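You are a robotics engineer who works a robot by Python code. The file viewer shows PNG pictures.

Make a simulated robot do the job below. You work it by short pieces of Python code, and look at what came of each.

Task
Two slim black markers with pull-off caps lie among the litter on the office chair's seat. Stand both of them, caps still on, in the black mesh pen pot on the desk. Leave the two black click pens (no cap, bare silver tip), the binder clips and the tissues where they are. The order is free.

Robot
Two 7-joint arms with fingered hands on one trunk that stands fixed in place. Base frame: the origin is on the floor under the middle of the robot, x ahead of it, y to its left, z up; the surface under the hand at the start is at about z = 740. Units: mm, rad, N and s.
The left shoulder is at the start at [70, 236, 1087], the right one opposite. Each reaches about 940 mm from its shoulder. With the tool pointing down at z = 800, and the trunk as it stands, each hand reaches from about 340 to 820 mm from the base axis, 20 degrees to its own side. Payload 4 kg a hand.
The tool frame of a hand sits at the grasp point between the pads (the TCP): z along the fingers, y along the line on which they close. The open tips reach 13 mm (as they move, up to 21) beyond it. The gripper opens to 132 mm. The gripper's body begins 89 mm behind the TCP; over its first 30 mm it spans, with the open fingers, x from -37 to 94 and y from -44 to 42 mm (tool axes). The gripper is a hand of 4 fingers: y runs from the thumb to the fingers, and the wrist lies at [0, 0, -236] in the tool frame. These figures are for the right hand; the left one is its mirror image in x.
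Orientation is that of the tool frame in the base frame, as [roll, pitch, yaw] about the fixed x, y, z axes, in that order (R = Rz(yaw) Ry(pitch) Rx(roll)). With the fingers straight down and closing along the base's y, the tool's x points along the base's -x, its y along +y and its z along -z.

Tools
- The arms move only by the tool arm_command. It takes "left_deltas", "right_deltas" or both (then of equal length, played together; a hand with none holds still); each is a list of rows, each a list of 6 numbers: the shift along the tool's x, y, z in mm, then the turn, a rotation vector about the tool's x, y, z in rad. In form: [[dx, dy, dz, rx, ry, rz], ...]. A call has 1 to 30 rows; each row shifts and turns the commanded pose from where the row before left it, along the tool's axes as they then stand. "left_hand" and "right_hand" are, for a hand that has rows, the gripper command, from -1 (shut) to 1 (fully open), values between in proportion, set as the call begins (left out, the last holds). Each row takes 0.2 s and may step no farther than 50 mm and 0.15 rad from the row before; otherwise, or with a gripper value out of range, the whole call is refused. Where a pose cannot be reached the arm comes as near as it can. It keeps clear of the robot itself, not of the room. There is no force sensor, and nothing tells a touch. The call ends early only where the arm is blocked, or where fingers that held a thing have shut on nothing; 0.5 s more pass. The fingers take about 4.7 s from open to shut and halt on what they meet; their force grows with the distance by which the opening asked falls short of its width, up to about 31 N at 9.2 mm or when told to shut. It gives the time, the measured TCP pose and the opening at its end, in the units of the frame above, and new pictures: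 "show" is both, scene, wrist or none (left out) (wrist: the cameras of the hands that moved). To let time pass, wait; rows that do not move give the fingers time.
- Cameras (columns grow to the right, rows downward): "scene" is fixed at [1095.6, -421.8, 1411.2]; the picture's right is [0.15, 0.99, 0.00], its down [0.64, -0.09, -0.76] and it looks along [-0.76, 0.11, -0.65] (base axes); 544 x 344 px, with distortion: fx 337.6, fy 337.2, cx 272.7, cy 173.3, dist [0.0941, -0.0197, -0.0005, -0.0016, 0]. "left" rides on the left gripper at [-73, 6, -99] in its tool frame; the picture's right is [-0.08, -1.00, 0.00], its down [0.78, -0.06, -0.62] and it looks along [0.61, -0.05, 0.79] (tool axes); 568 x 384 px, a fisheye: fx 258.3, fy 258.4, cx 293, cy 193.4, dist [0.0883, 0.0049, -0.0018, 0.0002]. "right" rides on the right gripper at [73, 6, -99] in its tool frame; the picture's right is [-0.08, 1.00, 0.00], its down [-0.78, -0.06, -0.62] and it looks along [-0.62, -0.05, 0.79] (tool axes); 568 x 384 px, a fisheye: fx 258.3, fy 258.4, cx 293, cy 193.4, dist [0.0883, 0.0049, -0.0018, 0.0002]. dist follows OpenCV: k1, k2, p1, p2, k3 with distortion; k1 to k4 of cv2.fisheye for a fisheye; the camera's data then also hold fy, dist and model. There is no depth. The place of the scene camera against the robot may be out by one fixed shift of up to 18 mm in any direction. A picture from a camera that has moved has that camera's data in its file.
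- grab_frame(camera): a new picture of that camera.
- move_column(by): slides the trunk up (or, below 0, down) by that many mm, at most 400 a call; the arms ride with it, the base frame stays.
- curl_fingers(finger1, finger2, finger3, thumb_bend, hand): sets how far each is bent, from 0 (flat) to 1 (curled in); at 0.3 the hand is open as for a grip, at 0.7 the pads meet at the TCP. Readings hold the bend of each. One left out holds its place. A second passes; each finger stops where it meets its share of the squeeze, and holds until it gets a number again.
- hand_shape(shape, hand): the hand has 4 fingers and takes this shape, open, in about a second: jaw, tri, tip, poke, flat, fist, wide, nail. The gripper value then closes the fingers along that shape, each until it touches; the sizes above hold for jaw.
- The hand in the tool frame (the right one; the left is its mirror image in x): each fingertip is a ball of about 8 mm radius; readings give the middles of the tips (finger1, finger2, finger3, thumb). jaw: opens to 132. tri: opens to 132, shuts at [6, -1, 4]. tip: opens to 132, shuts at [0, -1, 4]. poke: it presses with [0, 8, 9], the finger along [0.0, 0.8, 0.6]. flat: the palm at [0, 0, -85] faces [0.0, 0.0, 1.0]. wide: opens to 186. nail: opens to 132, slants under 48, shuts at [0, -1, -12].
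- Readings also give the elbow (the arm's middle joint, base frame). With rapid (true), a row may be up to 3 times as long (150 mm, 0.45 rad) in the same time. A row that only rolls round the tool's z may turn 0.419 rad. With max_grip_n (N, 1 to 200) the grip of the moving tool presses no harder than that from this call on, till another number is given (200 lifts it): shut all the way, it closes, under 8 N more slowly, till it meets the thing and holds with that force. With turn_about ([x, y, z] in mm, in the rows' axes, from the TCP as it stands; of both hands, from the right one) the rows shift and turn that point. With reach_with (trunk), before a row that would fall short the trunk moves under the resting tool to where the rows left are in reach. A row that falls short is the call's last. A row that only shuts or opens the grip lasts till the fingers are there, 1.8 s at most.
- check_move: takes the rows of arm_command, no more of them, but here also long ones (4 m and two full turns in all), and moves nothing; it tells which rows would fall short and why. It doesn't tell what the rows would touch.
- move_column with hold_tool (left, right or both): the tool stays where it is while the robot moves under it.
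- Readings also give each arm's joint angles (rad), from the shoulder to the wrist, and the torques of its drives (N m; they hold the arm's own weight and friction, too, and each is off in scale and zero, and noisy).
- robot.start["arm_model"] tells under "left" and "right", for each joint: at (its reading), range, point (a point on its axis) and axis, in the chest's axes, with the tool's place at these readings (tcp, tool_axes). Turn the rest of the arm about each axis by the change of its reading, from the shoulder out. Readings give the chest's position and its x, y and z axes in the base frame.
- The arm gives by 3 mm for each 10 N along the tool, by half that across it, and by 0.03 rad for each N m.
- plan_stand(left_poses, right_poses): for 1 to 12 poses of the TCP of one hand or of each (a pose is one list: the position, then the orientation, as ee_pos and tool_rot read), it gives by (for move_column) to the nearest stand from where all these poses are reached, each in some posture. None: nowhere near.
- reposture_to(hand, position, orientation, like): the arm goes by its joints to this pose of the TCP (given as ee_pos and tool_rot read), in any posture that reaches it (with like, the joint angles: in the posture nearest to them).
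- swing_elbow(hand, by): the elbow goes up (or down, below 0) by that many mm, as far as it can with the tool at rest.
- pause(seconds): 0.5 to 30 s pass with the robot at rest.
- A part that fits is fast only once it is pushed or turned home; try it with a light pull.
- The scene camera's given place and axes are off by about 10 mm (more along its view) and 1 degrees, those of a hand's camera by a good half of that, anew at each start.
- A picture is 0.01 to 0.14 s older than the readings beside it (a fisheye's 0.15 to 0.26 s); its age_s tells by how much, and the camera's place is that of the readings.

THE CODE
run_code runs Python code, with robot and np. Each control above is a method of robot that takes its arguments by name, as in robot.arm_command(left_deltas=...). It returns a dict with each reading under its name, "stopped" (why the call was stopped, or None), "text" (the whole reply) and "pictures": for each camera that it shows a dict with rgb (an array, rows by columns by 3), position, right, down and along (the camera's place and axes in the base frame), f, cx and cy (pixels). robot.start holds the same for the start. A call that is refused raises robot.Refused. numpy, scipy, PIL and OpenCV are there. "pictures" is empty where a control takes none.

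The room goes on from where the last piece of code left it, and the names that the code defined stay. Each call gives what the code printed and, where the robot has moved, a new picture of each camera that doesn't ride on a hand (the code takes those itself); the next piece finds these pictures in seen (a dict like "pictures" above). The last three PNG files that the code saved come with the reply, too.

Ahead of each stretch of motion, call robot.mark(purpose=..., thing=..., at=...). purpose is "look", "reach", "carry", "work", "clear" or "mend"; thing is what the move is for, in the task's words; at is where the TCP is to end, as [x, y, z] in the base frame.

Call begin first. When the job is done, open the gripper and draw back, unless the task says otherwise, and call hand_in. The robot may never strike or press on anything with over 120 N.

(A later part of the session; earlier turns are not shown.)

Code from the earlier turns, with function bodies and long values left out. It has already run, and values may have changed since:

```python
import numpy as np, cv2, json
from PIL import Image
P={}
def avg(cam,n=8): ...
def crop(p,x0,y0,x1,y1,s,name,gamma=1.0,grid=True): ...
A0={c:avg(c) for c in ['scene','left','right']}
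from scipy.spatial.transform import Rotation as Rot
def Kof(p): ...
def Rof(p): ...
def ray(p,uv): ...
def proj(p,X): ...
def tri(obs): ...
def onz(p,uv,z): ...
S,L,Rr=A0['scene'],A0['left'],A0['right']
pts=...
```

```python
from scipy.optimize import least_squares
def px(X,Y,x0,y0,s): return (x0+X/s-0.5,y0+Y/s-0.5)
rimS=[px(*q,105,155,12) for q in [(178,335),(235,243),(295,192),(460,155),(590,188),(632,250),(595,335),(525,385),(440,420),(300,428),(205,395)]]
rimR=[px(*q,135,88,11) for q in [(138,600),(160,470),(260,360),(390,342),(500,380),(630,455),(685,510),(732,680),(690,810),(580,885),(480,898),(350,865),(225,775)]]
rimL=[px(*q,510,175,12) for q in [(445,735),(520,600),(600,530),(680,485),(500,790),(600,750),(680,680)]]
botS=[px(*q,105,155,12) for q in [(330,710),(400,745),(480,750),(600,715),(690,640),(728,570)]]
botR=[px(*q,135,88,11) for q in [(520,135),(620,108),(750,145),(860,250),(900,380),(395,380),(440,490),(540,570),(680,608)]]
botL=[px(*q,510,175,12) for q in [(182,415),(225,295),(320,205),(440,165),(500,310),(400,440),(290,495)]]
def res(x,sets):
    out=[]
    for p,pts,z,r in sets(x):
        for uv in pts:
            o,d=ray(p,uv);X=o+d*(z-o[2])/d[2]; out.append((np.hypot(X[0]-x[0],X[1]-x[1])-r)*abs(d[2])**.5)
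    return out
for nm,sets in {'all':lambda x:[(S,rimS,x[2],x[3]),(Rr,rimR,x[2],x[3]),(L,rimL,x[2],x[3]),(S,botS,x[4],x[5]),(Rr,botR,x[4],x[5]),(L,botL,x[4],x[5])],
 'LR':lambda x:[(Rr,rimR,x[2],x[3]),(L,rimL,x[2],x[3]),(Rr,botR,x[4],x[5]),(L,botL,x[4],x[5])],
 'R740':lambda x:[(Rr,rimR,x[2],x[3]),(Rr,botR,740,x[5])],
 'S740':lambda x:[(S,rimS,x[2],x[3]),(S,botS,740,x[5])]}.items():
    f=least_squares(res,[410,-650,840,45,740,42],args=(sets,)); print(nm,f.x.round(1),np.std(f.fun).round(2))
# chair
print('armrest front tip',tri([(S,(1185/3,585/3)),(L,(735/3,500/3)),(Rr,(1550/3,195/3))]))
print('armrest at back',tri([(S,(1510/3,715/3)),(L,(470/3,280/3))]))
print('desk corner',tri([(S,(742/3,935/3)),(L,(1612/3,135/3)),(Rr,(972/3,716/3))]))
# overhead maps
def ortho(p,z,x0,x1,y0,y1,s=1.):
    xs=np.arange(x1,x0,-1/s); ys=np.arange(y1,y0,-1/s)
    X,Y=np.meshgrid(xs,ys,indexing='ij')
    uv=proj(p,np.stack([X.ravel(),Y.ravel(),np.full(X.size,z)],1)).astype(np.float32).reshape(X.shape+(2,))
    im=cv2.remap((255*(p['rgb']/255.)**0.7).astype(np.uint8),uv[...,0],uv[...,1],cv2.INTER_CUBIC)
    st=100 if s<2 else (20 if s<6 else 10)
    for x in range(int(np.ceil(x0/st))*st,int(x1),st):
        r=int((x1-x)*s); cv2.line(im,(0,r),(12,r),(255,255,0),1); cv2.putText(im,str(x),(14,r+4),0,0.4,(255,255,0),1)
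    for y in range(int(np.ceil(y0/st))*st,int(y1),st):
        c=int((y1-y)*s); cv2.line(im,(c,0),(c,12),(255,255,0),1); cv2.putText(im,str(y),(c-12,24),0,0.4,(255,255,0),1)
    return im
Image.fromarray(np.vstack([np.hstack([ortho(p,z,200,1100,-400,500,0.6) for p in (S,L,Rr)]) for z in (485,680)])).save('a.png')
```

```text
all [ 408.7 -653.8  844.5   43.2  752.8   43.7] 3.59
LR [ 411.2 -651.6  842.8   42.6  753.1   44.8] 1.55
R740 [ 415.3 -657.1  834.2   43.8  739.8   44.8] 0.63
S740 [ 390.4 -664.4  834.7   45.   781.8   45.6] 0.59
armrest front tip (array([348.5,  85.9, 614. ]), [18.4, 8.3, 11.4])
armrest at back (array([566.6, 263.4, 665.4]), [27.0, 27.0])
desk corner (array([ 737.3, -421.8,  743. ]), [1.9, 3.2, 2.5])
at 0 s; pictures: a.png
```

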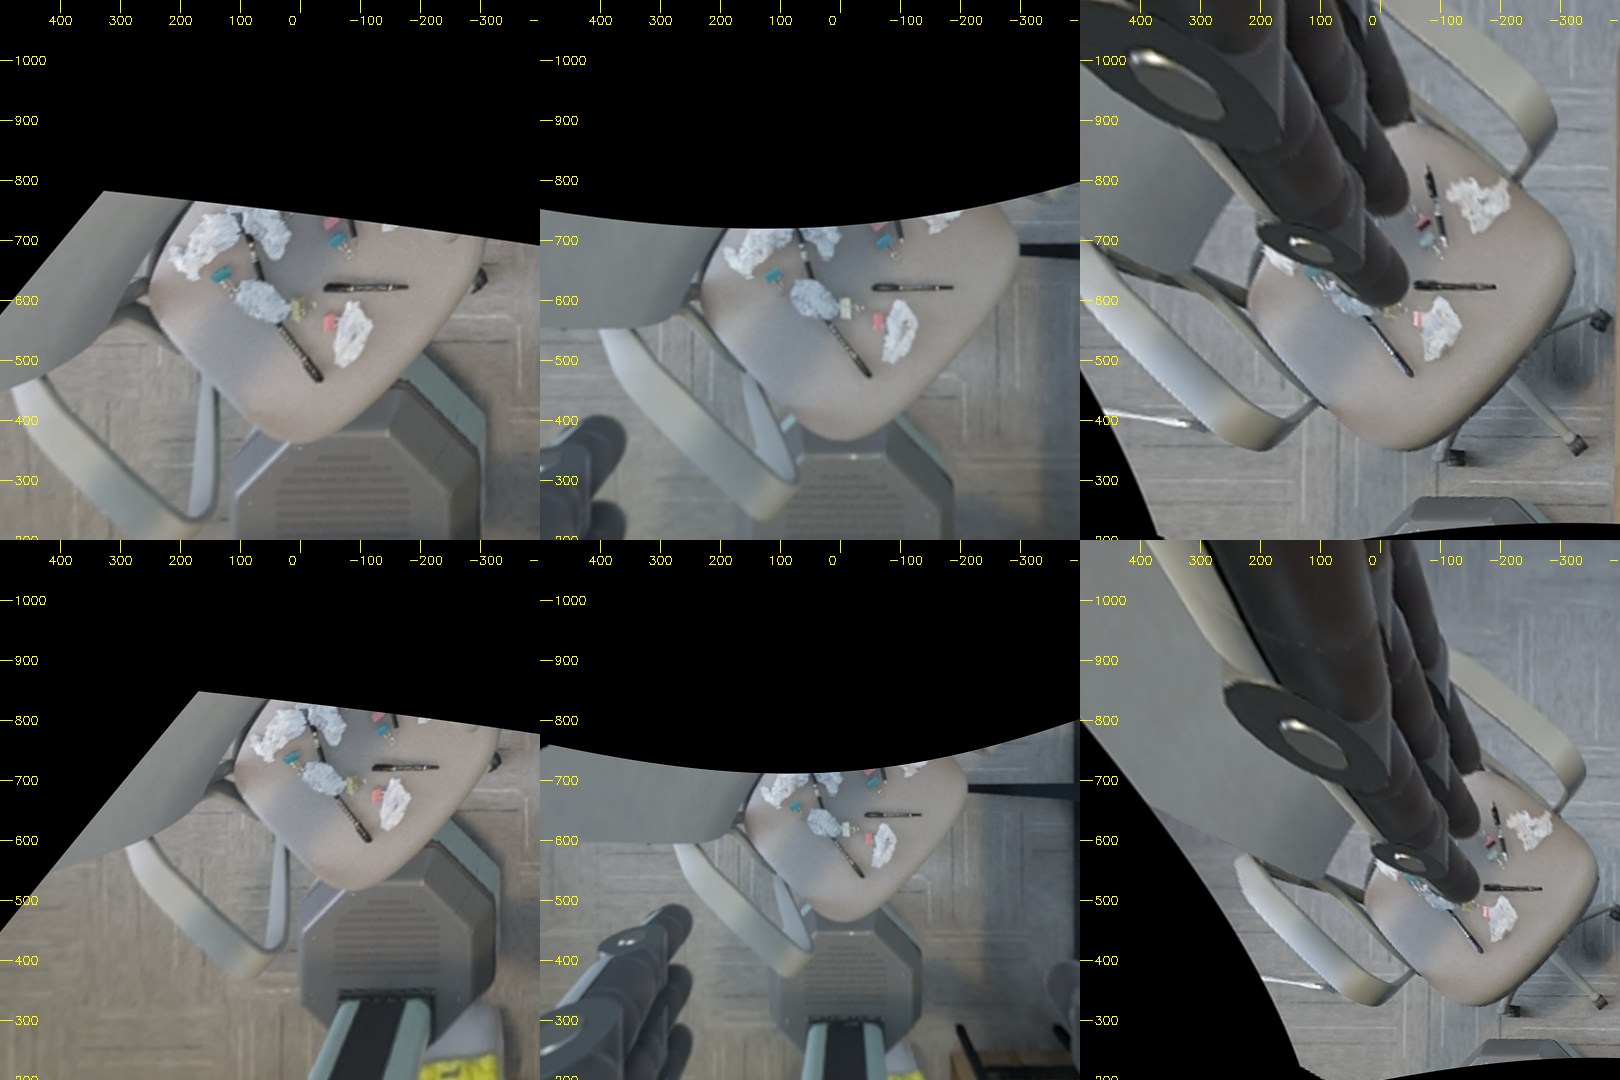

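```python
AM=robot.start['arm_model']['right']
CH=np.array(robot.start['chest position']); CA=np.array(robot.start['chest axes']).T
lo,hi=np.array(AM['range']).T
def fk(q,ch=None):
    ch=CH if ch is None else ch
    R=np.eye(3);t=np.zeros(3);pts=[]
    for i in range(7):
        a=np.array(AM['axis'][i]);a/=np.linalg.norm(a);p=np.array(AM['point'][i])
        pts.append(R@p+t)
        Ri=Rot.from_rotvec(a*(q[i]-AM['at'][i])).as_matrix()
        t=t+R@(p-Ri@p);R=R@Ri
    return CA@(R@np.array(AM['tcp'])+t)+ch, CA@R@np.array(AM['tool_axes']).T, np.array(pts)@CA.T+ch
def ik(p,R,q0,w=0.5):
    def f(q):
        P_,R_,_=fk(q); return np.r_[P_-p,200*Rot.from_matrix(R_@R.T).as_rotvec(),w*(q-q0)]
    s=least_squares(f,np.clip(q0,lo+1e-3,hi-1e-3),bounds=(lo,hi)); return s.x,np.linalg.norm(s.fun[:6])
def Rdown(deg):
    a=np.radians(deg);x=np.array([np.cos(a),np.sin(a),0]);z=np.array([0,0,-1.]);return np.array([x,np.cross(z,x),z]).T
def Rside(deg,dip):
    a=np.radians(deg);d=np.radians(dip);h=np.array([np.cos(a),np.sin(a),0]);u=np.array([0,0,1.])
    z=h*np.cos(d)-u*np.sin(d);x=u*np.cos(d)+h*np.sin(d);return np.array([x,np.cross(z,x),z]).T
q0=np.array(AM['at']);print(fk(q0)[0])
np.set_printoptions(precision=2,suppress=True,linewidth=160)
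rng=np.random.default_rng(0)
def sols(p,R,n=14):
    out=[]
    for i in range(n):
        s=q0 if i==0 else rng.uniform(lo,hi)
        q,e=ik(np.array(p,float),R,s,0.05)
        if e<1: out.append(q); print('   ',i,q,'elbow',fk(q)[2][3].round(),'margin',np.minimum(q-lo,hi-q).min().round(2))
    return out
for nm,p,R in [('A capup',[622,-120,490],Rdown(90)),('A capdown',[622,-135,490],Rdown(270)),('B capup',[522,-14,493],Rdown(217))]+[('pot %d'%a,[413,-655,860],Rside(a,15)) for a in (-100,-70,-40,-10)]:
    print(nm); sols(p,R,8)
print('desk edge',[onz(Rr,(325,v),740) for v in (5,100,230)],[onz(S,uv,740) for uv in [(222,78),(234,170),(247,300)]])
print('wall',[onz(S,uv,740) for uv in [(106,83),(50,190),(2,285)]])
```

```text
[ 331.76696 -467.17758 1073.1967 ]
A capup
    1 [ 1.26 -0.02 -2.32  0.61 -0.85  0.36  2.46] elbow [ 394. -206.  961.] margin 0.25
    3 [ 1.35 -0.34  2.57  0.75  0.56  0.5  -2.38] elbow [ 389. -135.  987.] margin 0.0
A capdown
    1 [ 0.96  0.06 -0.9   0.4  -1.09 -0.73 -1.64] elbow [ 366. -233.  902.] margin 0.36
    2 [ 0.84  0.07 -0.59  0.51 -1.01 -1.   -1.84] elbow [ 347. -242.  875.] margin 0.46
    3 [ 0.55 -0.1  -0.15  0.87  0.04 -1.43 -3.  ] elbow [ 277. -196.  809.] margin 0.0
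    4 [ 0.99  0.05 -1.01  0.37 -1.11 -0.63 -1.58] elbow [ 370. -227.  910.] margin 0.33
    6 [ 1.14  0.01 -1.8   0.41 -1.08  0.03 -1.12] elbow [ 383. -210.  935.] margin 0.37
B capup
    4 [ 0.31 -0.15 -0.43  1.2  -0.01 -1.54 -1.75] elbow [ 201. -172.  770.] margin 0.25
    5 [ 1.45 -0.16 -2.57  1.14 -0.61  0.24  0.84] elbow [ 405. -165. 1021.] margin 0.0
pot -100
    2 [ 0.48 -0.01  0.41  1.77  1.47 -0.16  0.9 ] elbow [ 256. -243.  792.] margin 0.0
    3 [ 1.66 -0.4   2.18  1.9  -0.27  0.26  0.18] elbow [ 400. -124. 1098.] margin 0.0
    7 [ 1.66 -0.4   2.18  1.9  -0.27  0.26  0.18] elbow [ 400. -124. 1098.] margin 0.0
pot -70
    4 [-0.47  1.13  0.43  2.17 -1.11 -1.71 -2.16] elbow [  33. -555.  951.] margin 0.3
    5 [-0.02  0.26  0.28  2.15  1.29 -0.78  1.05] elbow [  94. -334.  753.] margin 0.17
    6 [ 0.18 -0.12  0.59  2.18  0.89 -0.64  0.88] elbow [ 158. -210.  751.] margin 0.28
    7 [-0.71  1.95 -0.35  2.15  1.29 -1.73  3.  ] elbow [ 171. -562. 1158.] margin 0.0
pot -40
    1 [ 1.64  0.07  1.96  2.22  0.97 -1.49 -1.32] elbow [ 415. -289. 1098.] margin 0.29
    2 [ 2.7   1.03  2.14  2.2   1.25 -0.99 -3.  ] elbow [ 152. -546. 1222.] margin 0.0
    3 [-0.44  2.12 -1.    2.2   1.25 -0.99 -3.  ] elbow [ 152. -547. 1222.] margin 0.0
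    6 [ 2.35  0.85  2.23  2.19  1.47 -1.08 -2.88] elbow [ 234. -513. 1221.] margin 0.0
pot -10
    2 [-0.48  0.46  1.21  1.96 -0.97 -0.11  2.43] elbow [ -57. -416.  817.] margin 0.5
    3 [ 2.11  2.46 -2.08  2.01 -0.35  0.03  2.68] elbow [-139. -476.  945.] margin 0.11
    4 [-0.56  2.11 -1.2   1.9   1.47 -0.35 -2.89] elbow [ 162. -548. 1213.] margin 0.0
    5 [-0.01  0.35  1.43  1.9  -1.47 -0.35  2.27] elbow [  71. -383.  771.] margin 0.0
    7 [ 2.36  2.57 -2.03  1.99 -0.62 -0.01  2.57] elbow [-115. -448.  882.] margin 0.0
desk edge [array([ 248. , -414.2,  740. ]), array([ 399.4, -418.7,  740. ]), array([ 713. , -420.2,  740. ])] [array([-392.4, -435. ,  740. ]), array([ 275.7, -422.1,  740. ]), array([ 712.4, -419.8,  740. ])]
wall [array([-397.2, -930.3,  740. ]), array([ 289.9, -934.9,  740. ]), array([ 589.9, -928. ,  740. ])]
at 0 s; pictures: none, as the robot has not moved
```

```python
def pose(r,h='right'): return np.array(r[h+'_ee_pos'],float),Rot.from_euler('xyz',r[h+'_tool_rot']).as_matrix()
def delta(a,b): return [float(v) for v in np.r_[a[1].T@(np.array(b[0])-a[0]),Rot.from_matrix(a[1].T@b[1]).as_rotvec()]]
def rows_of(start,poses):
    out=[];a=start
    for b in poses:
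        b=(np.array(b[0],float),b[1]); out.append(delta(a,b));a=b
    return out
cur=pose(robot.start)
for nm,way in {'A capup':[([500,-300,900],Rdown(135)),([622,-120,620],Rdown(90)),([622,-120,490],Rdown(90))],
 'A capdown':[([500,-300,900],Rdown(225)),([622,-135,620],Rdown(270)),([622,-135,490],Rdown(270))],
 'B':[([420,-270,900],Rdown(200)),([522,-14,620],Rdown(217)),([522,-14,493],Rdown(217))]}.items():
    r=robot.check_move(right_deltas=rows_of(cur,way)); print(nm,r['text'],'\n',[k for k in r])
def eul(R): return list(map(float,Rot.from_matrix(R).as_euler('xyz')))
print(robot.plan_stand(right_poses=[[622,-120,490]+eul(Rdown(90)),[522,-14,493]+eul(Rdown(217)),[413,-655,860]+eul(Rside(-70,15))])['text'])
```

```text
A capup right hand would fall short: row 2, 3 (row 2: joint 1, 2 at its end (1 is at the shoulder); short by 199.0 mm and 0.436 rad; another posture of the arm reaches the last pose; with reach_with the robot looks for a place from which the rows are in reach)
right fingertips at the last pose, as now bent (base frame): [[696.0, -97.0, 485.0], [696.0, -120.0, 485.0], [696.0, -143.0, 485.0], [547.0, -120.0, 486.0]] 
 ['stopped', 'text', 'right hand would fall short', 'right fingertips at the last pose, as now bent (base frame)', 'pictures']
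A capdown right hand would fall short: row 2, 3 (row 2: joint 1, 2 at its end (1 is at the shoulder); short by 188.0 mm and 0.419 rad; another posture of the arm reaches the last pose; with reach_with the robot looks for a place from which the rows are in reach)
right fingertips at the last pose, as now bent (base frame): [[548.0, -158.0, 485.0], [548.0, -135.0, 485.0], [548.0, -112.0, 485.0], [697.0, -135.0, 486.0]] 
 ['stopped', 'text', 'right hand would fall short', 'right fingertips at the last pose, as now bent (base frame)', 'pictures']
B right hand would fall short: row 2, 3 (row 2: joint 1, 2 at its end (1 is at the shoulder); short by 223.0 mm and 0.157 rad; another posture of the arm reaches the last pose; with reach_with the robot looks for a place from which the rows are in reach)
right fingertips at the last pose, as now bent (base frame): [[460.0, 31.0, 487.0], [478.0, 45.0, 487.0], [496.0, 59.0, 488.0], [568.0, -74.0, 489.0]] 
 ['stopped', 'text', 'right hand would fall short', 'right fingertips at the last pose, as now bent (base frame)', 'pictures']
by: -200.0
at 0 s; pictures: scene
```

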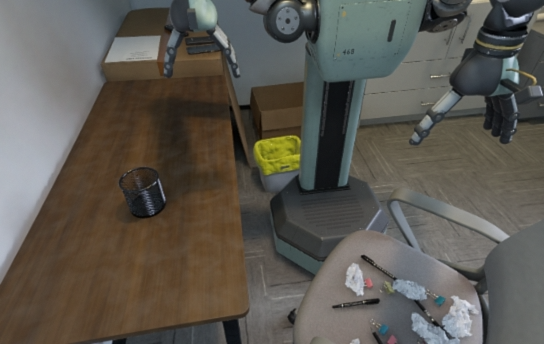

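```python
AX=np.array(AM['axis']);AX/=np.linalg.norm(AX,axis=1)[:,None];PT=np.array(AM['point']);AT=np.array(AM['at']);TCP0=np.array(AM['tcp']);TA=Rot.from_matrix(np.array(AM['tool_axes']).T).as_matrix()
KK=[np.array([[0,-a[2],a[1]],[a[2],0,-a[0]],[-a[1],a[0],0]]) for a in AX];K2=[k@k for k in KK];I3=np.eye(3)
def fk2(q,dz=0):
    R=CA.copy();t=CH+[0,0,dz];pts=np.zeros((7,3));ax=np.zeros((7,3))
    for i in range(7):
        pts[i]=R@PT[i]+t;ax[i]=R@AX[i];d=q[i]-AT[i]
        Ri=I3+np.sin(d)*KK[i]+(1-np.cos(d))*K2[i];t=t+R@(PT[i]-Ri@PT[i]);R=R@Ri
    return R@TCP0+t,R@TA,pts,ax
def logR(R):
    return cv2.Rodrigues(R)[0].ravel()
def ik2(p,R,q,dz=0,it=60):
    q=q.copy()
    for _ in range(it):
        P_,R_,pts,ax=fk2(q,dz);e=np.r_[(p-P_)/300,logR(R@R_.T)]
        if np.linalg.norm(e)<1e-3: return q,True
        J=np.vstack([np.cross(ax,P_-pts).T/300,ax.T])
        dq=J.T@np.linalg.solve(J@J.T+1e-3*np.eye(6),e)
        m=np.abs(dq).max();q=np.clip(q+dq*min(1,0.5/m),lo,hi)
    return q,False
def manifold(p,R,dz=0,n=150):
    out=[]
    for i in range(n):
        q,ok=ik2(np.array(p,float),R,rng.uniform(lo,hi),dz)
        if ok: out.append(q)
    return out
def marg(q): return np.minimum(q-lo,hi-q).min()
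def show(p,R,dz=0,n=150,sep=0.7):
    qs=sorted(manifold(p,R,dz,n),key=lambda q:-marg(q));keep=[]
    for q in qs:
        if all(np.abs(q-k).max()>sep for k in keep): keep.append(q)
    for q in sorted(keep,key=lambda q:q[2]):
        if q[1]<1.6: print('   ',q,'elbow',fk2(q,dz)[2][3].round(),'j5',fk2(q,dz)[2][4].round(),'m',marg(q).round(2))
for dz in (0,-100):
  for nm,p,R in [('A capup',[622,-120,490],Rdown(90)),('B capup',[522,-14,493],Rdown(217)),('mid',[550,-250,880],Rdown(120))]+[('pot %d'%a,[413,-655,860],Rside(a,20)) for a in (-110,-80,-50,-20,10,40)]:
    print(dz,nm); show(p,R,dz)
```

```text
0 A capup
    [ 1.19 -0.02 -2.06  0.47 -1.    0.22  2.22] elbow [ 386. -200.  944.] j5 [ 612. -107.  803.] m 0.38
    [ 1.07 -0.05 -1.31  0.2  -1.11 -0.35  1.68] elbow [ 377. -187.  928.] j5 [ 625. -147.  800.] m 0.17
    [ 0.84  0.04 -0.58  0.5  -0.98 -1.03  1.29] elbow [ 347. -232.  875.] j5 [ 603. -184.  767.] m 0.44
    [ 0.57 -0.09 -0.18  0.84 -0.11 -1.42  0.31] elbow [ 282. -197.  812.] j5 [ 548. -144.  738.] m 0.31
    [ 0.63 -0.25 -0.05  0.71  0.69 -1.3  -0.48] elbow [ 295. -149.  835.] j5 [555. -85. 747.] m 0.15
    [ 1.17 -0.36  1.95  0.5   0.98  0.25 -1.85] elbow [ 375. -140.  947.] j5 [ 617. -138.  802.] m 0.04
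0 B capup
    [ 1.17  0.04 -1.9   1.   -1.07 -0.16  0.34] elbow [ 388. -221.  944.] j5 [532. -21. 807.] m 0.39
    [ 0.31 -0.19 -0.48  1.17  0.46 -1.53 -2.16] elbow [ 201. -156.  774.] j5 [444. -18. 732.] m 0.21
    [ 0.49 -0.07 -0.44  1.01 -1.05 -1.41 -0.75] elbow [ 258. -197.  796.] j5 [514. -91. 742.] m 0.33
    [ 0.33 -0.13 -0.39  1.18 -0.35 -1.54 -1.45] elbow [ 209. -179.  772.] j5 [465. -68. 732.] m 0.27
    [ 0.39 -0.37 -0.34  0.98  1.12 -1.36 -2.87] elbow [ 219. -100.  802.] j5 [461.  33. 746.] m 0.03
0 mid
    [ 2.24  0.61 -2.26  1.72 -1.22  0.49  2.06] elbow [ 317. -415. 1256.] j5 [ 519. -231. 1186.] m 0.24
0 pot -110
    [ 0.8  -0.21  0.78  1.67  1.27  0.15  0.84] elbow [ 333. -185.  864.] j5 [ 505. -378.  976.] m 0.19
    [ 1.82 -0.26  2.33  1.78 -0.39  0.46  0.06] elbow [ 407. -170. 1149.] j5 [ 479. -373.  967.] m 0.15
0 pot -80
    [-0.23  1.59 -0.39  2.12  0.8  -1.85  2.99] elbow [  97. -583. 1075.] j5 [ 304. -465.  923.] m 0.01
    [-0.42  1.11  0.32  2.14 -0.4  -1.81 -2.78] elbow [  38. -551.  941.] j5 [ 309. -475.  960.] m 0.19
    [-0.08  0.75  0.44  2.08 -1.25 -1.93 -2.44] elbow [  79. -482.  840.] j5 [ 326. -487.  976.] m 0.08
    [ 0.36 -0.1   0.54  2.09  1.2  -0.53  0.68] elbow [ 218. -217.  772.] j5 [ 392. -360.  941.] m 0.26
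    [ 1.91 -0.22  2.45  2.14 -0.51 -0.33 -0.03] elbow [ 402. -178. 1179.] j5 [ 387. -364.  967.] m 0.12
0 pot -50
    [-0.79  0.74  0.65  2.28  0.24 -1.05  2.51] elbow [ -86. -485.  899.] j5 [ 196. -482.  916.] m 0.23
    [ 0.06 -0.08  0.97  2.28 -0.11 -1.03  1.54] elbow [ 110. -233.  741.] j5 [ 233. -437.  891.] m 0.23
    [ 1.3  -0.32  1.93  2.28 -0.38 -1.11  0.4 ] elbow [ 393. -154.  984.] j5 [ 293. -411.  927.] m 0.08
    [ 2.97  0.96  2.26  2.28  0.32 -1.16 -2.33] elbow [ 121. -533. 1261.] j5 [ 225. -508. 1000.] m 0.0
    [ 1.89 -0.01  2.32  2.28 -0.31 -1.17 -0.37] elbow [ 407. -254. 1176.] j5 [ 309. -426.  976.] m 0.23
    [ 2.49  0.57  2.42  2.28  0.1  -1.19 -1.6 ] elbow [ 259. -440. 1298.] j5 [ 267. -484. 1019.] m 0.15
0 pot -20
    [-1.1   0.72  1.06  2.13 -0.31 -0.27  2.81] elbow [-139. -485.  962.] j5 [ 129. -572.  960.] m 0.05
    [-0.38  0.41  1.21  2.09 -1.02 -0.42  2.53] elbow [ -33. -401.  798.] j5 [ 126. -579.  948.] m 0.42
    [ 0.63  0.13  1.25  2.05  1.42 -2.01 -0.74] elbow [ 279. -312.  818.] j5 [ 267. -546.  975.] m 0.0
    [ 1.02  0.02  1.59  2.11  0.66 -1.86 -0.47] elbow [ 366. -274.  906.] j5 [ 258. -527.  965.] m 0.14
    [ 1.32  0.05  1.9   2.13 -0.08 -1.83 -0.16] elbow [ 403. -283.  992.] j5 [ 252. -517.  945.] m 0.17
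    [ 2.58  0.9   1.97  2.06  1.34 -0.54 -2.81] elbow [ 185. -525. 1245.] j5 [ 136. -595.  976.] m 0.13
    [ 1.6   0.24  2.21  2.1  -0.86 -1.89  0.17] elbow [ 402. -342. 1079.] j5 [ 247. -516.  921.] m 0.12
0 pot 10
    [-0.68  0.77  1.21  1.68 -1.06  0.3   2.37] elbow [ -66. -499.  903.] j5 [ 127. -689.  981.] m 0.4
    [ 2.84  1.1   1.84  1.63  1.32  0.15 -2.78] elbow [ 118. -559. 1210.] j5 [ 119. -695.  963.] m 0.13
0 pot 40
    [-1.02  1.33  1.    1.05 -1.17  1.11  1.9 ] elbow [  32. -580. 1044.] j5 [ 221. -787. 1015.] m 0.13
-100 A capup
    [ 1.49  0.15 -2.17  1.   -1.    0.24  2.52] elbow [ 415. -262.  941.] j5 [ 607. -109.  803.] m 0.4
    [ 1.19  0.2  -1.4   0.81 -1.37 -0.33  2.12] elbow [ 394. -274.  864.] j5 [ 635. -142.  801.] m 0.1
    [ 0.58 -0.11 -0.33  1.11  0.67 -1.72 -0.33] elbow [ 283. -188.  715.] j5 [549. -95. 715.] m 0.29
    [ 0.73 -0.24 -0.25  0.8   1.37 -1.57 -1.03] elbow [ 318. -146.  758.] j5 [582. -53. 727.] m 0.09
    [ 0.53 -0.11 -0.13  1.18 -0.17 -1.72  0.34] elbow [ 271. -194.  705.] j5 [ 549. -146.  715.] m 0.29
    [ 0.62 -0.11  0.03  1.03 -0.94 -1.7   0.98] elbow [ 297. -198.  725.] j5 [ 578. -184.  716.] m 0.29
-100 B capup
    [ 1.51  0.07 -2.11  1.35 -1.03  0.05  0.66] elbow [ 417. -235.  950.] j5 [518. -13. 808.] m 0.44
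    [ 0.51 -0.07 -0.84  1.3   1.19 -1.92 -2.59] elbow [ 256. -188.  696.] j5 [453.  13. 702.] m 0.09
    [ 0.31 -0.16 -0.42  1.47 -0.04 -1.82 -1.73] elbow [ 202. -169.  671.] j5 [455. -49. 710.] m 0.19
    [ 0.35 -0.3  -0.1   1.37 -0.94 -1.88 -1.1 ] elbow [ 212. -131.  686.] j5 [489. -81. 706.] m 0.1
-100 mid
    [ 2.44  0.53 -2.32  1.63 -1.31  0.71  1.96] elbow [ 288. -390. 1211.] j5 [ 510. -219. 1176.] m 0.16
-100 pot -110
    [ 0.98 -0.21  0.75  1.76  1.27  0.21  0.58] elbow [ 370. -184.  816.] j5 [ 499. -377.  976.] m 0.19
    [ 2.08 -0.24  2.38  1.85 -0.52  0.47 -0.18] elbow [ 380. -174. 1134.] j5 [ 479. -371.  959.] m 0.16
-100 pot -80
    [ 0.03  0.75  0.54  2.2  -0.9  -1.96 -3.  ] elbow [ 105. -485.  745.] j5 [ 309. -480.  940.] m 0.0
    [-0.66  1.32  0.55  2.23  0.36 -1.91  2.86] elbow [  48. -576.  914.] j5 [ 307. -466.  913.] m 0.09
    [ 0.72 -0.17  0.64  2.18  1.24 -0.46  0.23] elbow [ 318. -195.  745.] j5 [ 396. -363.  957.] m 0.23
    [ 2.25 -0.21  2.44  2.22 -0.47 -0.3  -0.32] elbow [ 353. -182. 1184.] j5 [ 384. -366.  973.] m 0.13
-100 pot -50
    [ 0.31  0.23  0.62  2.34  1.29 -1.36  0.36] elbow [ 196. -334.  677.] j5 [ 309. -420.  921.] m 0.17
    [ 0.21  0.15  0.75  2.37  0.59 -1.36  0.99] elbow [ 163. -308.  659.] j5 [ 278. -429.  886.] m 0.15
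    [-0.39  0.82  1.04  2.34 -1.3  -1.17 -2.77] elbow [   4. -509.  780.] j5 [ 206. -513.  977.] m 0.17
    [ 0.26  0.12  1.08  2.36 -0.69 -1.36  2.01] elbow [ 173. -306.  661.] j5 [ 220. -476.  881.] m 0.15
    [ 0.33  0.25  1.18  2.33 -1.39 -1.36  2.65] elbow [ 190. -349.  680.] j5 [ 201. -507.  912.] m 0.07
    [ 1.25 -0.19  1.25  2.35  1.18 -1.13 -0.71] elbow [ 402. -199.  888.] j5 [ 301. -438.  996.] m 0.17
    [-1.1   1.07  1.33  2.35 -1.   -1.08 -2.49] elbow [ -52. -554.  916.] j5 [ 215. -505.  993.] m 0.05
    [ 1.95 -0.15  1.8   2.36  0.73 -1.02 -1.09] elbow [ 396. -213. 1110.] j5 [ 282. -451. 1011.] m 0.15
    [ 2.76  0.33  2.28  2.37  0.11 -0.95 -1.59] elbow [ 208. -372. 1277.] j5 [ 256. -470. 1016.] m 0.14
-100 pot -20
    [-0.28  0.63  1.34  2.15 -1.34 -0.46  2.87] elbow [   5. -466.  733.] j5 [ 128. -587.  956.] m 0.13
    [ 1.18  0.05  1.54  2.22  0.03 -1.93  0.13] elbow [ 390. -283.  856.] j5 [ 251. -519.  922.] m 0.07
    [ 2.84  0.63  1.81  2.17  1.19 -0.41 -2.62] elbow [ 155. -466. 1235.] j5 [ 136. -583.  980.] m 0.13
-100 pot 10
    [-0.81  0.89  1.43  1.76 -1.1   0.33  2.6 ] elbow [ -68. -525.  849.] j5 [ 126. -683.  979.] m 0.34
    [ 2.85  0.86  1.74  1.7   1.44  0.15 -2.61] elbow [ 134. -519. 1180.] j5 [ 119. -697.  962.] m 0.03
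-100 pot 40
at 0 s; pictures: none, as the robot has not moved
```

```python
HP=np.array([[x,y,z] for x in(-40,40) for y in(-85,111) for z in(-138,13)]+[[94,0,-100],[94,0,-140]])
def deskdist(X):
    X=np.atleast_2d(X);d=np.stack([np.maximum(X[:,0]-740,0),np.maximum(X[:,1]+412,0),np.maximum(X[:,2]-742,0)],1);return np.linalg.norm(d,axis=1).min()
def potdist(X):
    X=np.atleast_2d(X);return np.hypot(np.maximum(np.hypot(X[:,0]-413,X[:,1]+655)-46,0),np.maximum(X[:,2]-840,0)).min()
def handpts(p,R):
    g=np.array([[x,y,z] for x in(-40,0,40) for y in np.linspace(-85,111,6) for z in np.linspace(-138,13,5)]+[[94,0,-100],[94,0,-140]]);return g@R.T+p
def armpts(pts): return np.vstack([np.linspace(pts[i],pts[i+1],8) for i in range(2,6)])
for tgt,R in [([622,-125,620],Rdown(90)),([600,-160,680],Rdown(90))]:
  for seed in ([0.57,-0.09,-0.18,0.84,-0.11,-1.42,0.31],[0.7,0.0,-0.3,1.0,-0.6,-1.5,0.8]):
    q1,ok=ik2(np.array(tgt,float),R,np.array(seed));print(tgt,q1,ok,marg(q1).round(2))
    for s in np.linspace(0,1,11):
        q=q0+(q1-q0)*s;p,R_,pts,_=fk2(q);line=cur[0]+(np.array(tgt)-cur[0])*s
        print('  %.1f'%s,p.round(),'z',R_[:,2],'elbow',pts[3].round(),'dev',np.linalg.norm(p-line).round(),'desk',deskdist(handpts(p,R_)).round(),deskdist(armpts(pts)).round(),'pot',potdist(handpts(p,R_)).round())
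```

```text
[622, -125, 620] [ 0.53 -0.11 -0.12  1.25 -0.15 -1.8   0.31] True 0.21
  0.0 [ 332. -467. 1073.] z [ 0. -0. -1.] elbow [  34. -459. 1353.] dev 3.0 desk 318.0 436.0 pot 230.0
  0.1 [ 414. -502. 1039.] z [ 0.25  0.04 -0.97] elbow [  45. -519. 1289.] dev 86.0 desk 272.0 413.0 pot 176.0
  0.2 [ 499. -526. 1011.] z [ 0.5   0.08 -0.86] elbow [  63. -561. 1213.] dev 168.0 desk 233.0 388.0 pot 138.0
  0.3 [ 577. -545.  986.] z [ 0.69  0.08 -0.72] elbow [  88. -581. 1131.] dev 243.0 desk 196.0 362.0 pot 139.0
  0.4 [ 642. -559.  953.] z [ 0.82  0.01 -0.58] elbow [ 119. -579. 1049.] dev 305.0 desk 151.0 307.0 pot 137.0
  0.5 [ 691. -565.  905.] z [ 0.86 -0.11 -0.51] elbow [ 152. -554.  971.] dev 347.0 desk 92.0 229.0 pot 107.0
  0.6 [ 721. -548.  838.] z [ 0.82 -0.22 -0.53] elbow [ 187. -509.  904.] dev 359.0 desk 18.0 162.0 pot 128.0
  0.7 [ 731. -497.  758.] z [ 0.71 -0.29 -0.65] elbow [ 219. -445.  851.] dev 333.0 desk 0.0 109.0 pot 163.0
  0.8 [ 720. -405.  682.] z [ 0.53 -0.26 -0.81] elbow [ 246. -368.  816.] dev 264.0 desk 0.0 86.0 pot 237.0
  0.9 [ 684. -276.  630.] z [ 0.29 -0.15 -0.95] elbow [ 265. -282.  801.] dev 152.0 desk 91.0 143.0 pot 340.0
  1.0 [ 622. -125.  620.] z [ 0.  0. -1.] elbow [ 273. -193.  806.] dev 0.0 desk 247.0 229.0 pot 459.0
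[622, -125, 620] [ 0.59 -0.16  0.07  1.17 -0.76 -1.82  0.78] True 0.19
  0.0 [ 332. -467. 1073.] z [ 0. -0. -1.] elbow [  34. -459. 1353.] dev 3.0 desk 318.0 436.0 pot 230.0
  0.1 [ 405. -507. 1044.] z [ 0.23  0.03 -0.97] elbow [  44. -519. 1288.] dev 85.0 desk 277.0 413.0 pot 182.0
  0.2 [ 479. -538. 1015.] z [ 0.45  0.05 -0.89] elbow [  62. -561. 1212.] dev 166.0 desk 236.0 387.0 pot 138.0
  0.3 [ 547. -561.  982.] z [ 0.62  0.04 -0.79] elbow [  88. -581. 1129.] dev 238.0 desk 189.0 361.0 pot 105.0
  0.4 [ 606. -576.  939.] z [ 0.72 -0.01 -0.69] elbow [ 121. -578. 1046.] dev 295.0 desk 133.0 304.0 pot 99.0
  0.5 [ 652. -575.  881.] z [ 0.75 -0.08 -0.66] elbow [ 157. -552.  970.] dev 330.0 desk 66.0 228.0 pot 83.0
  0.6 [ 685. -547.  809.] z [ 0.71 -0.14 -0.69] elbow [ 195. -505.  904.] dev 336.0 desk 0.0 162.0 pot 99.0
  0.7 [ 701. -485.  733.] z [ 0.61 -0.16 -0.77] elbow [ 229. -440.  853.] dev 307.0 desk 0.0 111.0 pot 146.0
  0.8 [ 698. -388.  667.] z [ 0.46 -0.13 -0.88] elbow [ 258. -361.  821.] dev 240.0 desk 0.0 95.0 pot 232.0
  0.9 [ 672. -263.  625.] z [ 0.24 -0.06 -0.97] elbow [ 278. -273.  810.] dev 136.0 desk 108.0 151.0 pot 341.0
  1.0 [ 622. -125.  620.] z [ 0.  0. -1.] elbow [ 286. -184.  818.] dev 0.0 desk 247.0 241.0 pot 459.0
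[600, -160, 680] [ 0.5  -0.11 -0.05  1.49 -0.18 -2.    0.25] True 0.01
  0.0 [ 332. -467. 1073.] z [ 0. -0. -1.] elbow [  34. -459. 1353.] dev 3.0 desk 318.0 436.0 pot 230.0
  0.1 [ 412. -500. 1036.] z [ 0.25  0.02 -0.97] elbow [  45. -519. 1289.] dev 81.0 desk 271.0 414.0 pot 175.0
  0.2 [ 498. -518. 1007.] z [ 0.5   0.05 -0.87] elbow [  64. -560. 1214.] dev 157.0 desk 234.0 389.0 pot 140.0
  0.3 [ 576. -528.  987.] z [ 0.7   0.05 -0.71] elbow [  88. -581. 1132.] dev 225.0 desk 203.0 363.0 pot 149.0
  0.4 [ 640. -538.  966.] z [ 0.83 -0.02 -0.56] elbow [ 117. -579. 1050.] dev 282.0 desk 171.0 308.0 pot 154.0
  0.5 [ 684. -542.  933.] z [ 0.87 -0.14 -0.47] elbow [ 150. -555.  971.] dev 320.0 desk 125.0 229.0 pot 130.0
  0.6 [ 710. -532.  880.] z [ 0.83 -0.27 -0.48] elbow [ 182. -510.  903.] dev 332.0 desk 63.0 161.0 pot 139.0
  0.7 [ 715. -492.  812.] z [ 0.72 -0.35 -0.6 ] elbow [ 212. -447.  849.] dev 309.0 desk 0.0 107.0 pot 159.0
  0.8 [ 699. -414.  742.] z [ 0.54 -0.32 -0.78] elbow [ 237. -371.  812.] dev 246.0 desk 0.0 82.0 pot 222.0
  0.9 [ 661. -299.  691.] z [ 0.3  -0.19 -0.94] elbow [ 255. -285.  795.] dev 142.0 desk 67.0 138.0 pot 307.0
  1.0 [ 600. -160.  680.] z [ 0. -0. -1.] elbow [ 263. -197.  799.] dev 0.0 desk 212.0 223.0 pot 420.0
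[600, -160, 680] [ 0.53 -0.22  0.17  1.44 -0.64 -2.01  0.55] False 0.0
  0.0 [ 332. -467. 1073.] z [ 0. -0. -1.] elbow [  34. -459. 1353.] dev 3.0 desk 318.0 436.0 pot 230.0
  0.1 [ 407. -501. 1039.] z [ 0.24  0.02 -0.97] elbow [  45. -520. 1287.] dev 78.0 desk 274.0 412.0 pot 179.0
  0.2 [ 486. -521. 1011.] z [ 0.47  0.04 -0.88] elbow [  65. -563. 1209.] dev 152.0 desk 236.0 386.0 pot 139.0
  0.3 [ 558. -535.  988.] z [ 0.66  0.03 -0.75] elbow [  91. -582. 1124.] dev 217.0 desk 200.0 359.0 pot 129.0
  0.4 [ 619. -544.  961.] z [ 0.78 -0.02 -0.63] elbow [ 122. -577. 1039.] dev 271.0 desk 160.0 297.0 pot 134.0
  0.5 [ 664. -545.  921.] z [ 0.82 -0.11 -0.56] elbow [ 157. -549.  960.] dev 306.0 desk 109.0 218.0 pot 118.0
  0.6 [ 691. -528.  866.] z [ 0.79 -0.21 -0.58] elbow [ 192. -498.  892.] dev 316.0 desk 46.0 150.0 pot 128.0
  0.7 [ 701. -482.  799.] z [ 0.69 -0.25 -0.68] elbow [ 223. -430.  841.] dev 292.0 desk 0.0 99.0 pot 151.0
  0.8 [ 692. -400.  734.] z [ 0.53 -0.22 -0.82] elbow [ 249. -348.  809.] dev 231.0 desk 0.0 93.0 pot 222.0
  0.9 [ 660. -287.  689.] z [ 0.3  -0.12 -0.95] elbow [ 265. -258.  798.] dev 133.0 desk 81.0 163.0 pot 318.0
  1.0 [ 605. -157.  680.] z [ 0.02  0.01 -1.  ] elbow [ 269. -166.  809.] dev 6.0 desk 214.0 253.0 pot 422.0
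at 0 s; pictures: none, as the robot has not moved
```

```python
LP,LR_=pose(robot.start,'left')
LH=np.vstack([np.array([[x,y,z] for x in(-40,40) for y in(-85,0,82) for z in(-138,-60,13)]+[[-94,0,-100]])@LR_.T+LP,np.linspace([620,-60,1275],[545,-85,1300],3)])
HG=np.array([[x,y,z] for x in(-40,40) for y in(-85,13,111) for z in(-138,-60,13)]+[[94,0,-100],[94,0,-140]])
def dd(X): return np.linalg.norm(np.stack([np.maximum(X[:,0]-740,0),np.maximum(X[:,1]+412,0),np.maximum(X[:,2]-742,0)],1),axis=1)+np.minimum(np.maximum.reduce([X[:,0]-740,X[:,1]+412,X[:,2]-742]),0)
def optpath(qa,qb,N=14,init=None,wp=1/120.,wr=1.0,cd=110):
    Q0=np.linspace(qa,qb,N+1)[1:-1] if init is None else init
    def f(x):
        Q=np.vstack([qa,x.reshape(-1,7),qb]);F=[fk2(q) for q in Q];r=[np.diff(Q,axis=0).ravel()]
        r.append(wp*np.diff([a[0] for a in F],axis=0).ravel());r+= [wr*logR(F[i][1]@F[i+1][1].T) for i in range(N)]
        for q,(p,R,pts,_) in list(zip(Q,F))[1:-1]:
            H=HG@R.T+p
            r.append([max(0,cd-dd(H).min())/60,max(0,110-np.linalg.norm(H[:,None]-LH[None],axis=2).min())/60])
            r.append(2*np.maximum(0,0.3-np.minimum(q-lo,hi-q)))
        return np.concatenate(r)
    s=least_squares(f,Q0.ravel(),max_nfev=40)
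    return np.vstack([qa,s.x.reshape(-1,7),qb])
qA,_=ik2(np.array([622,-125,590.]),Rdown(90),np.array([0.57,-0.09,-0.18,0.84,-0.11,-1.42,0.31]))
Q=optpath(q0,qA)
for q in Q:
    p,R,pts,_=fk2(q);print(q,p.round(),R[:,2],R[:,0],pts[3].round(),dd(HG@R.T+p).min().round(),dd(armpts(pts)).min().round())
way=[fk2(q)[:2] for q in Q[1:]]
print(robot.check_move(right_deltas=rows_of(cur,way+[([622,-125,490],Rdown(90))]))['text'])
```

```text
[ 0.25  2.45 -0.01  1.97 -1.46  0.89  0.33] [ 332. -467. 1073.] [ 0. -0. -1.] [-1. -0. -0.] [  34. -459. 1353.] 318.0 436.0
[ 0.32  2.29 -0.05  2.06 -1.24  0.82  0.49] [ 371. -436. 1034.] [ 0.13  0.14 -0.98] [-0.99 -0.06 -0.14] [  29. -497. 1314.] 263.0 422.0
[ 0.34  2.1  -0.04  2.12 -1.18  0.69  0.6 ] [ 403. -404. 1000.] [ 0.22  0.25 -0.94] [-0.97 -0.05 -0.24] [  42. -536. 1262.] 217.0 404.0
[ 0.35  1.9  -0.03  2.16 -1.15  0.54  0.68] [ 433. -371.  968.] [ 0.3   0.34 -0.89] [-0.95 -0.01 -0.33] [  62. -565. 1202.] 175.0 385.0
[ 0.35  1.7  -0.05  2.2  -1.12  0.37  0.75] [ 463. -336.  937.] [ 0.38  0.41 -0.83] [-0.92  0.06 -0.39] [  85. -580. 1139.] 134.0 345.0
[ 0.33  1.51 -0.08  2.22 -1.09  0.17  0.78] [ 492. -300.  906.] [ 0.46  0.47 -0.76] [-0.88  0.15 -0.45] [ 108. -582. 1074.] 108.0 303.0
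[ 0.3   1.31 -0.12  2.23 -1.06 -0.04  0.79] [ 520. -266.  871.] [ 0.54  0.49 -0.69] [-0.84  0.26 -0.47] [ 127. -571. 1008.] 107.0 261.0
[ 0.26  1.13 -0.17  2.22 -1.02 -0.29  0.77] [ 543. -238.  834.] [ 0.62  0.45 -0.64] [-0.79  0.38 -0.49] [ 140. -547.  947.] 109.0 205.0
[ 0.22  0.93 -0.22  2.2  -0.96 -0.56  0.73] [ 564. -214.  796.] [ 0.69  0.38 -0.62] [-0.72  0.5  -0.48] [ 147. -511.  887.] 107.0 145.0
[ 0.19  0.74 -0.26  2.13 -0.88 -0.8   0.68] [ 582. -198.  755.] [ 0.72  0.28 -0.63] [-0.63  0.64 -0.44] [ 149. -463.  834.] 110.0 92.0
[ 0.18  0.53 -0.28  2.03 -0.78 -1.04  0.61] [ 598. -183.  715.] [ 0.71  0.16 -0.69] [-0.52  0.77 -0.37] [ 154. -403.  793.] 127.0 52.0
[ 0.21  0.32 -0.29  1.9  -0.66 -1.27  0.53] [ 611. -168.  679.] [ 0.63  0.04 -0.78] [-0.41  0.87 -0.28] [ 168. -338.  768.] 161.0 79.0
[ 0.28  0.14 -0.26  1.71 -0.51 -1.47  0.45] [ 620. -154.  645.] [ 0.47 -0.03 -0.88] [-0.28  0.94 -0.18] [ 194. -276.  764.] 192.0 138.0
[ 0.39 -0.01 -0.21  1.47 -0.33 -1.63  0.38] [ 623. -139.  616.] [ 0.24 -0.04 -0.97] [-0.15  0.99 -0.08] [ 230. -227.  777.] 219.0 188.0
[ 0.53 -0.1  -0.13  1.18 -0.15 -1.72  0.31] [ 622. -125.  590.] [ 0.  0. -1.] [-0.  1.  0.] [ 270. -196.  804.] 247.0 225.0
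right hand would fall short: row 10, 11, 12, 13, 14, 15 (row 10: joint 1, 2 at its end (1 is at the shoulder); short by 7.0 mm and 0.035 rad; another posture of the arm reaches the last pose; with reach_with the robot looks for a place from which the rows are in reach)
right fingertips at the last pose, as now bent (base frame): [[696.0, -102.0, 485.0], [696.0, -125.0, 485.0], [696.0, -148.0, 485.0], [547.0, -125.0, 486.0]]
at 0 s; pictures: scene
```

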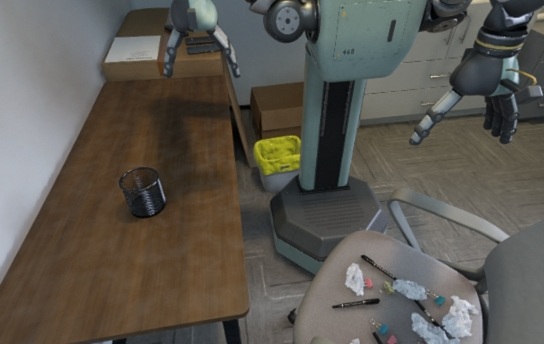

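```python
def segdev(P_,a,b):
    t=np.clip((P_-a)@(b-a)/((b-a)@(b-a)),0,1);return np.linalg.norm(P_-a-t*(b-a))
def f(q1):
    p1,R1,_,_=fk2(q1);r=[0.3*(q1-qA),(p1-[580,-240,860])/250,3*np.maximum(0,0.3-np.minimum(q1-lo,hi-q1)),[3*max(0,q1[1]-0.45)],0.3*logR(R1@Rdown(120).T)]
    for s in np.linspace(0.1,1,10):
        p,R,pts,_=fk2(q0+(q1-q0)*s);H=HG@R.T+p
        r.append([max(0,120-dd(H).min())/40,max(0,120-np.linalg.norm(H[:,None]-LH[None],axis=2).min())/40,max(0,segdev(p,cur[0],p1)-130)/50,max(0,110-dd(armpts(pts)).min())/30])
    return np.concatenate(r)
for init in (Q[8],Q[10]):
    q1=least_squares(f,init).x;print(q1)
    p1=fk2(q1)[0]
    for s in np.linspace(0,1,11):
        q=q0+(q1-q0)*s;p,R_,pts,_=fk2(q);H=handpts(p,R_)
        print('  %.1f'%s,p.round(),'z',R_[:,2],'x',R_[:,0],'elbow',pts[3].round(),'dev',segdev(p,cur[0],p1).round(),'desk',dd(H).min().round(),dd(armpts(pts)).min().round(),'pot',potdist(H).round(),'left',np.linalg.norm(H[:,None]-LH[None],axis=2).min().round())
```

```text
[ 0.6   0.46  0.06  1.9  -1.18 -0.95  0.94]
  0.0 [ 332. -467. 1073.] z [ 0. -0. -1.] x [-1. -0. -0.] elbow [  34. -459. 1353.] dev 3.0 desk 318.0 436.0 pot 230.0 left 329.0
  0.1 [ 370. -485. 1041.] z [ 0.13  0.03 -0.99] x [-0.99  0.   -0.13] elbow [  39. -507. 1304.] dev 39.0 desk 279.0 419.0 pot 192.0 left 320.0
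  0.2 [ 414. -492. 1011.] z [ 0.26  0.07 -0.96] x [-0.96  0.03 -0.26] elbow [  50. -544. 1249.] dev 70.0 desk 240.0 399.0 pot 148.0 left 306.0
  0.3 [ 461. -488.  985.] z [ 0.4   0.11 -0.91] x [-0.92  0.09 -0.39] elbow [  66. -569. 1188.] dev 92.0 desk 204.0 380.0 pot 115.0 left 289.0
  0.4 [ 509. -475.  965.] z [ 0.52  0.14 -0.84] x [-0.85  0.18 -0.5 ] elbow [  88. -582. 1126.] dev 104.0 desk 174.0 359.0 pot 108.0 left 274.0
  0.5 [ 556. -455.  952.] z [ 0.63  0.17 -0.76] x [-0.76  0.3  -0.57] elbow [ 115. -581. 1064.] dev 106.0 desk 150.0 322.0 pot 135.0 left 248.0
  0.6 [ 600. -429.  944.] z [ 0.72  0.19 -0.66] x [-0.67  0.44 -0.6 ] elbow [ 146. -566. 1005.] dev 99.0 desk 132.0 263.0 pot 162.0 left 221.0
  0.7 [ 638. -398.  941.] z [ 0.8   0.19 -0.58] x [-0.56  0.58 -0.59] elbow [ 178. -539.  953.] dev 85.0 desk 120.0 211.0 pot 189.0 left 191.0
  0.8 [ 671. -363.  942.] z [ 0.85  0.18 -0.5 ] x [-0.46  0.72 -0.52] elbow [ 211. -500.  908.] dev 63.0 desk 117.0 166.0 pot 226.0 left 163.0
  0.9 [ 697. -323.  946.] z [ 0.88  0.16 -0.45] x [-0.36  0.83 -0.41] elbow [ 242. -450.  872.] dev 35.0 desk 139.0 130.0 pot 259.0 left 139.0
  1.0 [ 715. -279.  952.] z [ 0.89  0.14 -0.42] x [-0.28  0.92 -0.27] elbow [ 270. -392.  848.] dev 0.0 desk 157.0 108.0 pot 304.0 left 117.0
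[ 0.6   0.46  0.06  1.9  -1.18 -0.96  0.94]
  0.0 [ 332. -467. 1073.] z [ 0. -0. -1.] x [-1. -0. -0.] elbow [  34. -459. 1353.] dev 3.0 desk 318.0 436.0 pot 230.0 left 329.0
  0.1 [ 370. -485. 1041.] z [ 0.13  0.03 -0.99] x [-0.99  0.   -0.13] elbow [  39. -506. 1305.] dev 39.0 desk 279.0 419.0 pot 192.0 left 320.0
  0.2 [ 414. -492. 1011.] z [ 0.26  0.06 -0.96] x [-0.96  0.03 -0.26] elbow [  50. -544. 1249.] dev 71.0 desk 240.0 399.0 pot 148.0 left 306.0
  0.3 [ 461. -488.  985.] z [ 0.4   0.1  -0.91] x [-0.92  0.09 -0.39] elbow [  66. -569. 1188.] dev 93.0 desk 204.0 380.0 pot 115.0 left 289.0
  0.4 [ 509. -475.  965.] z [ 0.52  0.14 -0.84] x [-0.85  0.18 -0.5 ] elbow [  88. -582. 1126.] dev 104.0 desk 174.0 359.0 pot 108.0 left 274.0
  0.5 [ 556. -455.  951.] z [ 0.63  0.17 -0.76] x [-0.76  0.3  -0.57] elbow [ 115. -581. 1064.] dev 106.0 desk 150.0 322.0 pot 134.0 left 248.0
  0.6 [ 600. -429.  944.] z [ 0.72  0.19 -0.66] x [-0.67  0.44 -0.6 ] elbow [ 146. -566. 1005.] dev 99.0 desk 132.0 263.0 pot 162.0 left 221.0
  0.7 [ 638. -398.  941.] z [ 0.8   0.19 -0.58] x [-0.56  0.58 -0.59] elbow [ 178. -539.  953.] dev 85.0 desk 120.0 211.0 pot 189.0 left 191.0
  0.8 [ 671. -363.  942.] z [ 0.85  0.18 -0.5 ] x [-0.46  0.72 -0.52] elbow [ 211. -500.  908.] dev 63.0 desk 117.0 166.0 pot 226.0 left 163.0
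  0.9 [ 697. -323.  946.] z [ 0.88  0.16 -0.45] x [-0.36  0.83 -0.42] elbow [ 242. -450.  873.] dev 35.0 desk 139.0 131.0 pot 259.0 left 139.0
  1.0 [ 715. -279.  952.] z [ 0.89  0.14 -0.42] x [-0.27  0.92 -0.27] elbow [ 270. -392.  848.] dev 0.0 desk 157.0 108.0 pot 304.0 left 117.0
at 0 s; pictures: none, as the robot has not moved
```

```python
def f(q1):
    p1,R1,_,_=fk2(q1);r=[0.3*(q1-qA),(p1-[600,-220,800])/250,3*np.maximum(0,0.4-np.minimum(q1-lo,hi-q1)),[4*max(0,q1[1]-0.15)],0.3*logR(R1@Rdown(100).T)]
    for s in np.linspace(0.1,1,10):
        p,R,pts,_=fk2(q0+(q1-q0)*s);H=HG@R.T+p
        r.append([max(0,100-dd(H).min())/30,max(0,100-potdist(H))/30,max(0,110-np.linalg.norm(H[:,None]-LH[None],axis=2).min())/40,max(0,segdev(p,cur[0],p1)-150)/50,max(0,110-dd(armpts(pts)).min())/30])
    return np.concatenate(r)
q1=least_squares(f,q1).x;print(q1)
p1=fk2(q1)[0]
for s in np.linspace(0,1,11):
    q=q0+(q1-q0)*s;p,R_,pts,_=fk2(q);H=handpts(p,R_)
    print('  %.1f'%s,p.round(),'z',R_[:,2],'x',R_[:,0],'elbow',pts[3].round(),'dev',segdev(p,cur[0],p1).round(),'desk',dd(H).min().round(),dd(armpts(pts)).min().round(),'pot',potdist(H).round(),'left',np.linalg.norm(H[:,None]-LH[None],axis=2).min().round(),np.linalg.norm(armpts(pts)[:,None]-LH[None],axis=2).min().round())
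```

```text
[ 0.61  0.07  0.15  1.77 -0.82 -1.61  0.59]
  0.0 [ 332. -467. 1073.] z [ 0. -0. -1.] x [-1. -0. -0.] elbow [  34. -459. 1353.] dev 3.0 desk 318.0 436.0 pot 230.0 left 329.0 404.0
  0.1 [ 392. -491. 1039.] z [ 0.2   0.02 -0.98] x [-0.98 -0.06 -0.2 ] elbow [  42. -515. 1294.] dev 47.0 desk 276.0 415.0 pot 184.0 left 316.0 436.0
  0.2 [ 458. -501. 1013.] z [ 0.4   0.05 -0.92] x [-0.91 -0.05 -0.4 ] elbow [  57. -555. 1226.] dev 84.0 desk 241.0 392.0 pot 145.0 left 299.0 452.0
  0.3 [ 524. -500.  996.] z [ 0.59  0.08 -0.81] x [-0.81  0.03 -0.59] elbow [  80. -578. 1152.] dev 111.0 desk 214.0 368.0 pot 134.0 left 289.0 444.0
  0.4 [ 585. -493.  987.] z [ 0.74  0.08 -0.67] x [-0.67  0.17 -0.72] elbow [ 109. -582. 1077.] dev 132.0 desk 193.0 335.0 pot 158.0 left 280.0 425.0
  0.5 [ 636. -482.  981.] z [ 0.84  0.04 -0.54] x [-0.52  0.34 -0.78] elbow [ 143. -567. 1005.] dev 147.0 desk 174.0 263.0 pot 171.0 left 266.0 400.0
  0.6 [ 676. -468.  971.] z [ 0.89 -0.03 -0.45] x [-0.37  0.53 -0.76] elbow [ 179. -533.  941.] dev 154.0 desk 153.0 199.0 pot 178.0 left 250.0 369.0
  0.7 [ 705. -446.  954.] z [ 0.9  -0.1  -0.43] x [-0.23  0.71 -0.66] elbow [ 215. -483.  888.] dev 146.0 desk 128.0 146.0 pot 206.0 left 229.0 328.0
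  0.8 [ 722. -411.  929.] z [ 0.87 -0.16 -0.47] x [-0.12  0.85 -0.51] elbow [ 248. -419.  849.] dev 120.0 desk 99.0 107.0 pot 228.0 left 200.0 279.0
  0.9 [ 726. -358.  900.] z [ 0.8  -0.17 -0.58] x [-0.04  0.94 -0.33] elbow [ 275. -345.  826.] dev 72.0 desk 91.0 108.0 pot 270.0 left 166.0 220.0
  1.0 [ 715. -285.  874.] z [ 0.69 -0.12 -0.71] x [ 0.02  0.99 -0.15] elbow [ 293. -264.  820.] dev 0.0 desk 105.0 167.0 pot 333.0 left 107.0 157.0
at 0 s; pictures: none, as the robot has not moved
```

```python
robot.mark(purpose='reach',thing='the slim black marker that lies free on the seat',at=[622,-122,490])
r=robot.hand_shape(shape='nail',hand='right');print(r['right_fingertips'],r['right_bend'],r['right_grip_width'])
p1,R1,_,_=fk2(q1)
r=robot.reposture_to(hand='right',position=[float(v) for v in p1],orientation=eul(R1),like=[float(v) for v in q1]);print(r['text'])
last=r;cur=pose(r)
print(robot.check_move(right_deltas=rows_of(cur,[([622,-122,580],Rdown(90)),([622,-122,485],Rdown(90))]))['text'])
W1=avg('right',3);Image.fromarray(W1['rgb']).resize((1704,1152),Image.LANCZOS).save('a.png')
```

```text
[[22.6, 100.4, -10.9], [0.0, 74.1, 5.2], [-23.1, 100.9, -11.2], [-0.5, -75.9, 3.9]] [0.03, 0.3, 0.03, 0.27] 132.0
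t: 5.7
left_ee_pos: [619.6, -16.5, 1039.3]
left_tool_rot: [3.14, -0.003, -3.141]
left_grip_width: 131.8
left_shape: jaw
left_bend: [0.3, 0.3, 0.3, 0.3]
left_fingertips: [[-22.9, 73.2, 4.4], [-0.8, 74.5, 5.1], [23.2, 74.5, 4.7], [-0.2, -76.0, 4.2]]
left_joint angles: [2.389, -0.278, -2.552, 0.956, -0.958, 1.304, -1.901]
left_joint torques: [18.41, 8.06, 0.92, -6.37, 0.02, -0.07, -0.08]
left_elbow: [313.4, 123.7, 1308.7]
right_ee_pos: [714.0, -285.1, 874.5]
right_tool_rot: [2.379, 0.155, 1.551]
right_grip_width: 131.9
right_shape: nail
right_bend: [0.02, 0.3, 0.02, 0.3]
right_fingertips: [[22.7, 101.8, -12.9], [0.0, 74.1, 5.2], [-22.6, 102.3, -11.9], [-0.5, -75.9, 3.9]]
right_joint angles: [1.576, 0.846, -1.484, 1.73, -1.216, -0.648, 2.264]
right_joint torques: [17.26, 0.84, 12.7, 0.56, 0.66, -0.55, 0.08]
right_elbow: [323.3, -474.6, 1091.4]
trunk travel left (down, up): [-567.0, 373.0]
chest position: [6.2, -1.1, 1086.1]
chest axes: [[1.0, 0.0, -0.004], [0.0, 1.0, 0.0016], [0.004, -0.0016, 1.0]]
every row is in reach
right fingertips at the last pose, as now bent (base frame): [[727.0, -98.0, 497.0], [699.0, -121.0, 480.0], [727.0, -144.0, 497.0], [549.0, -121.0, 480.0]]
at 6 s; pictures: scene, a.png
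```

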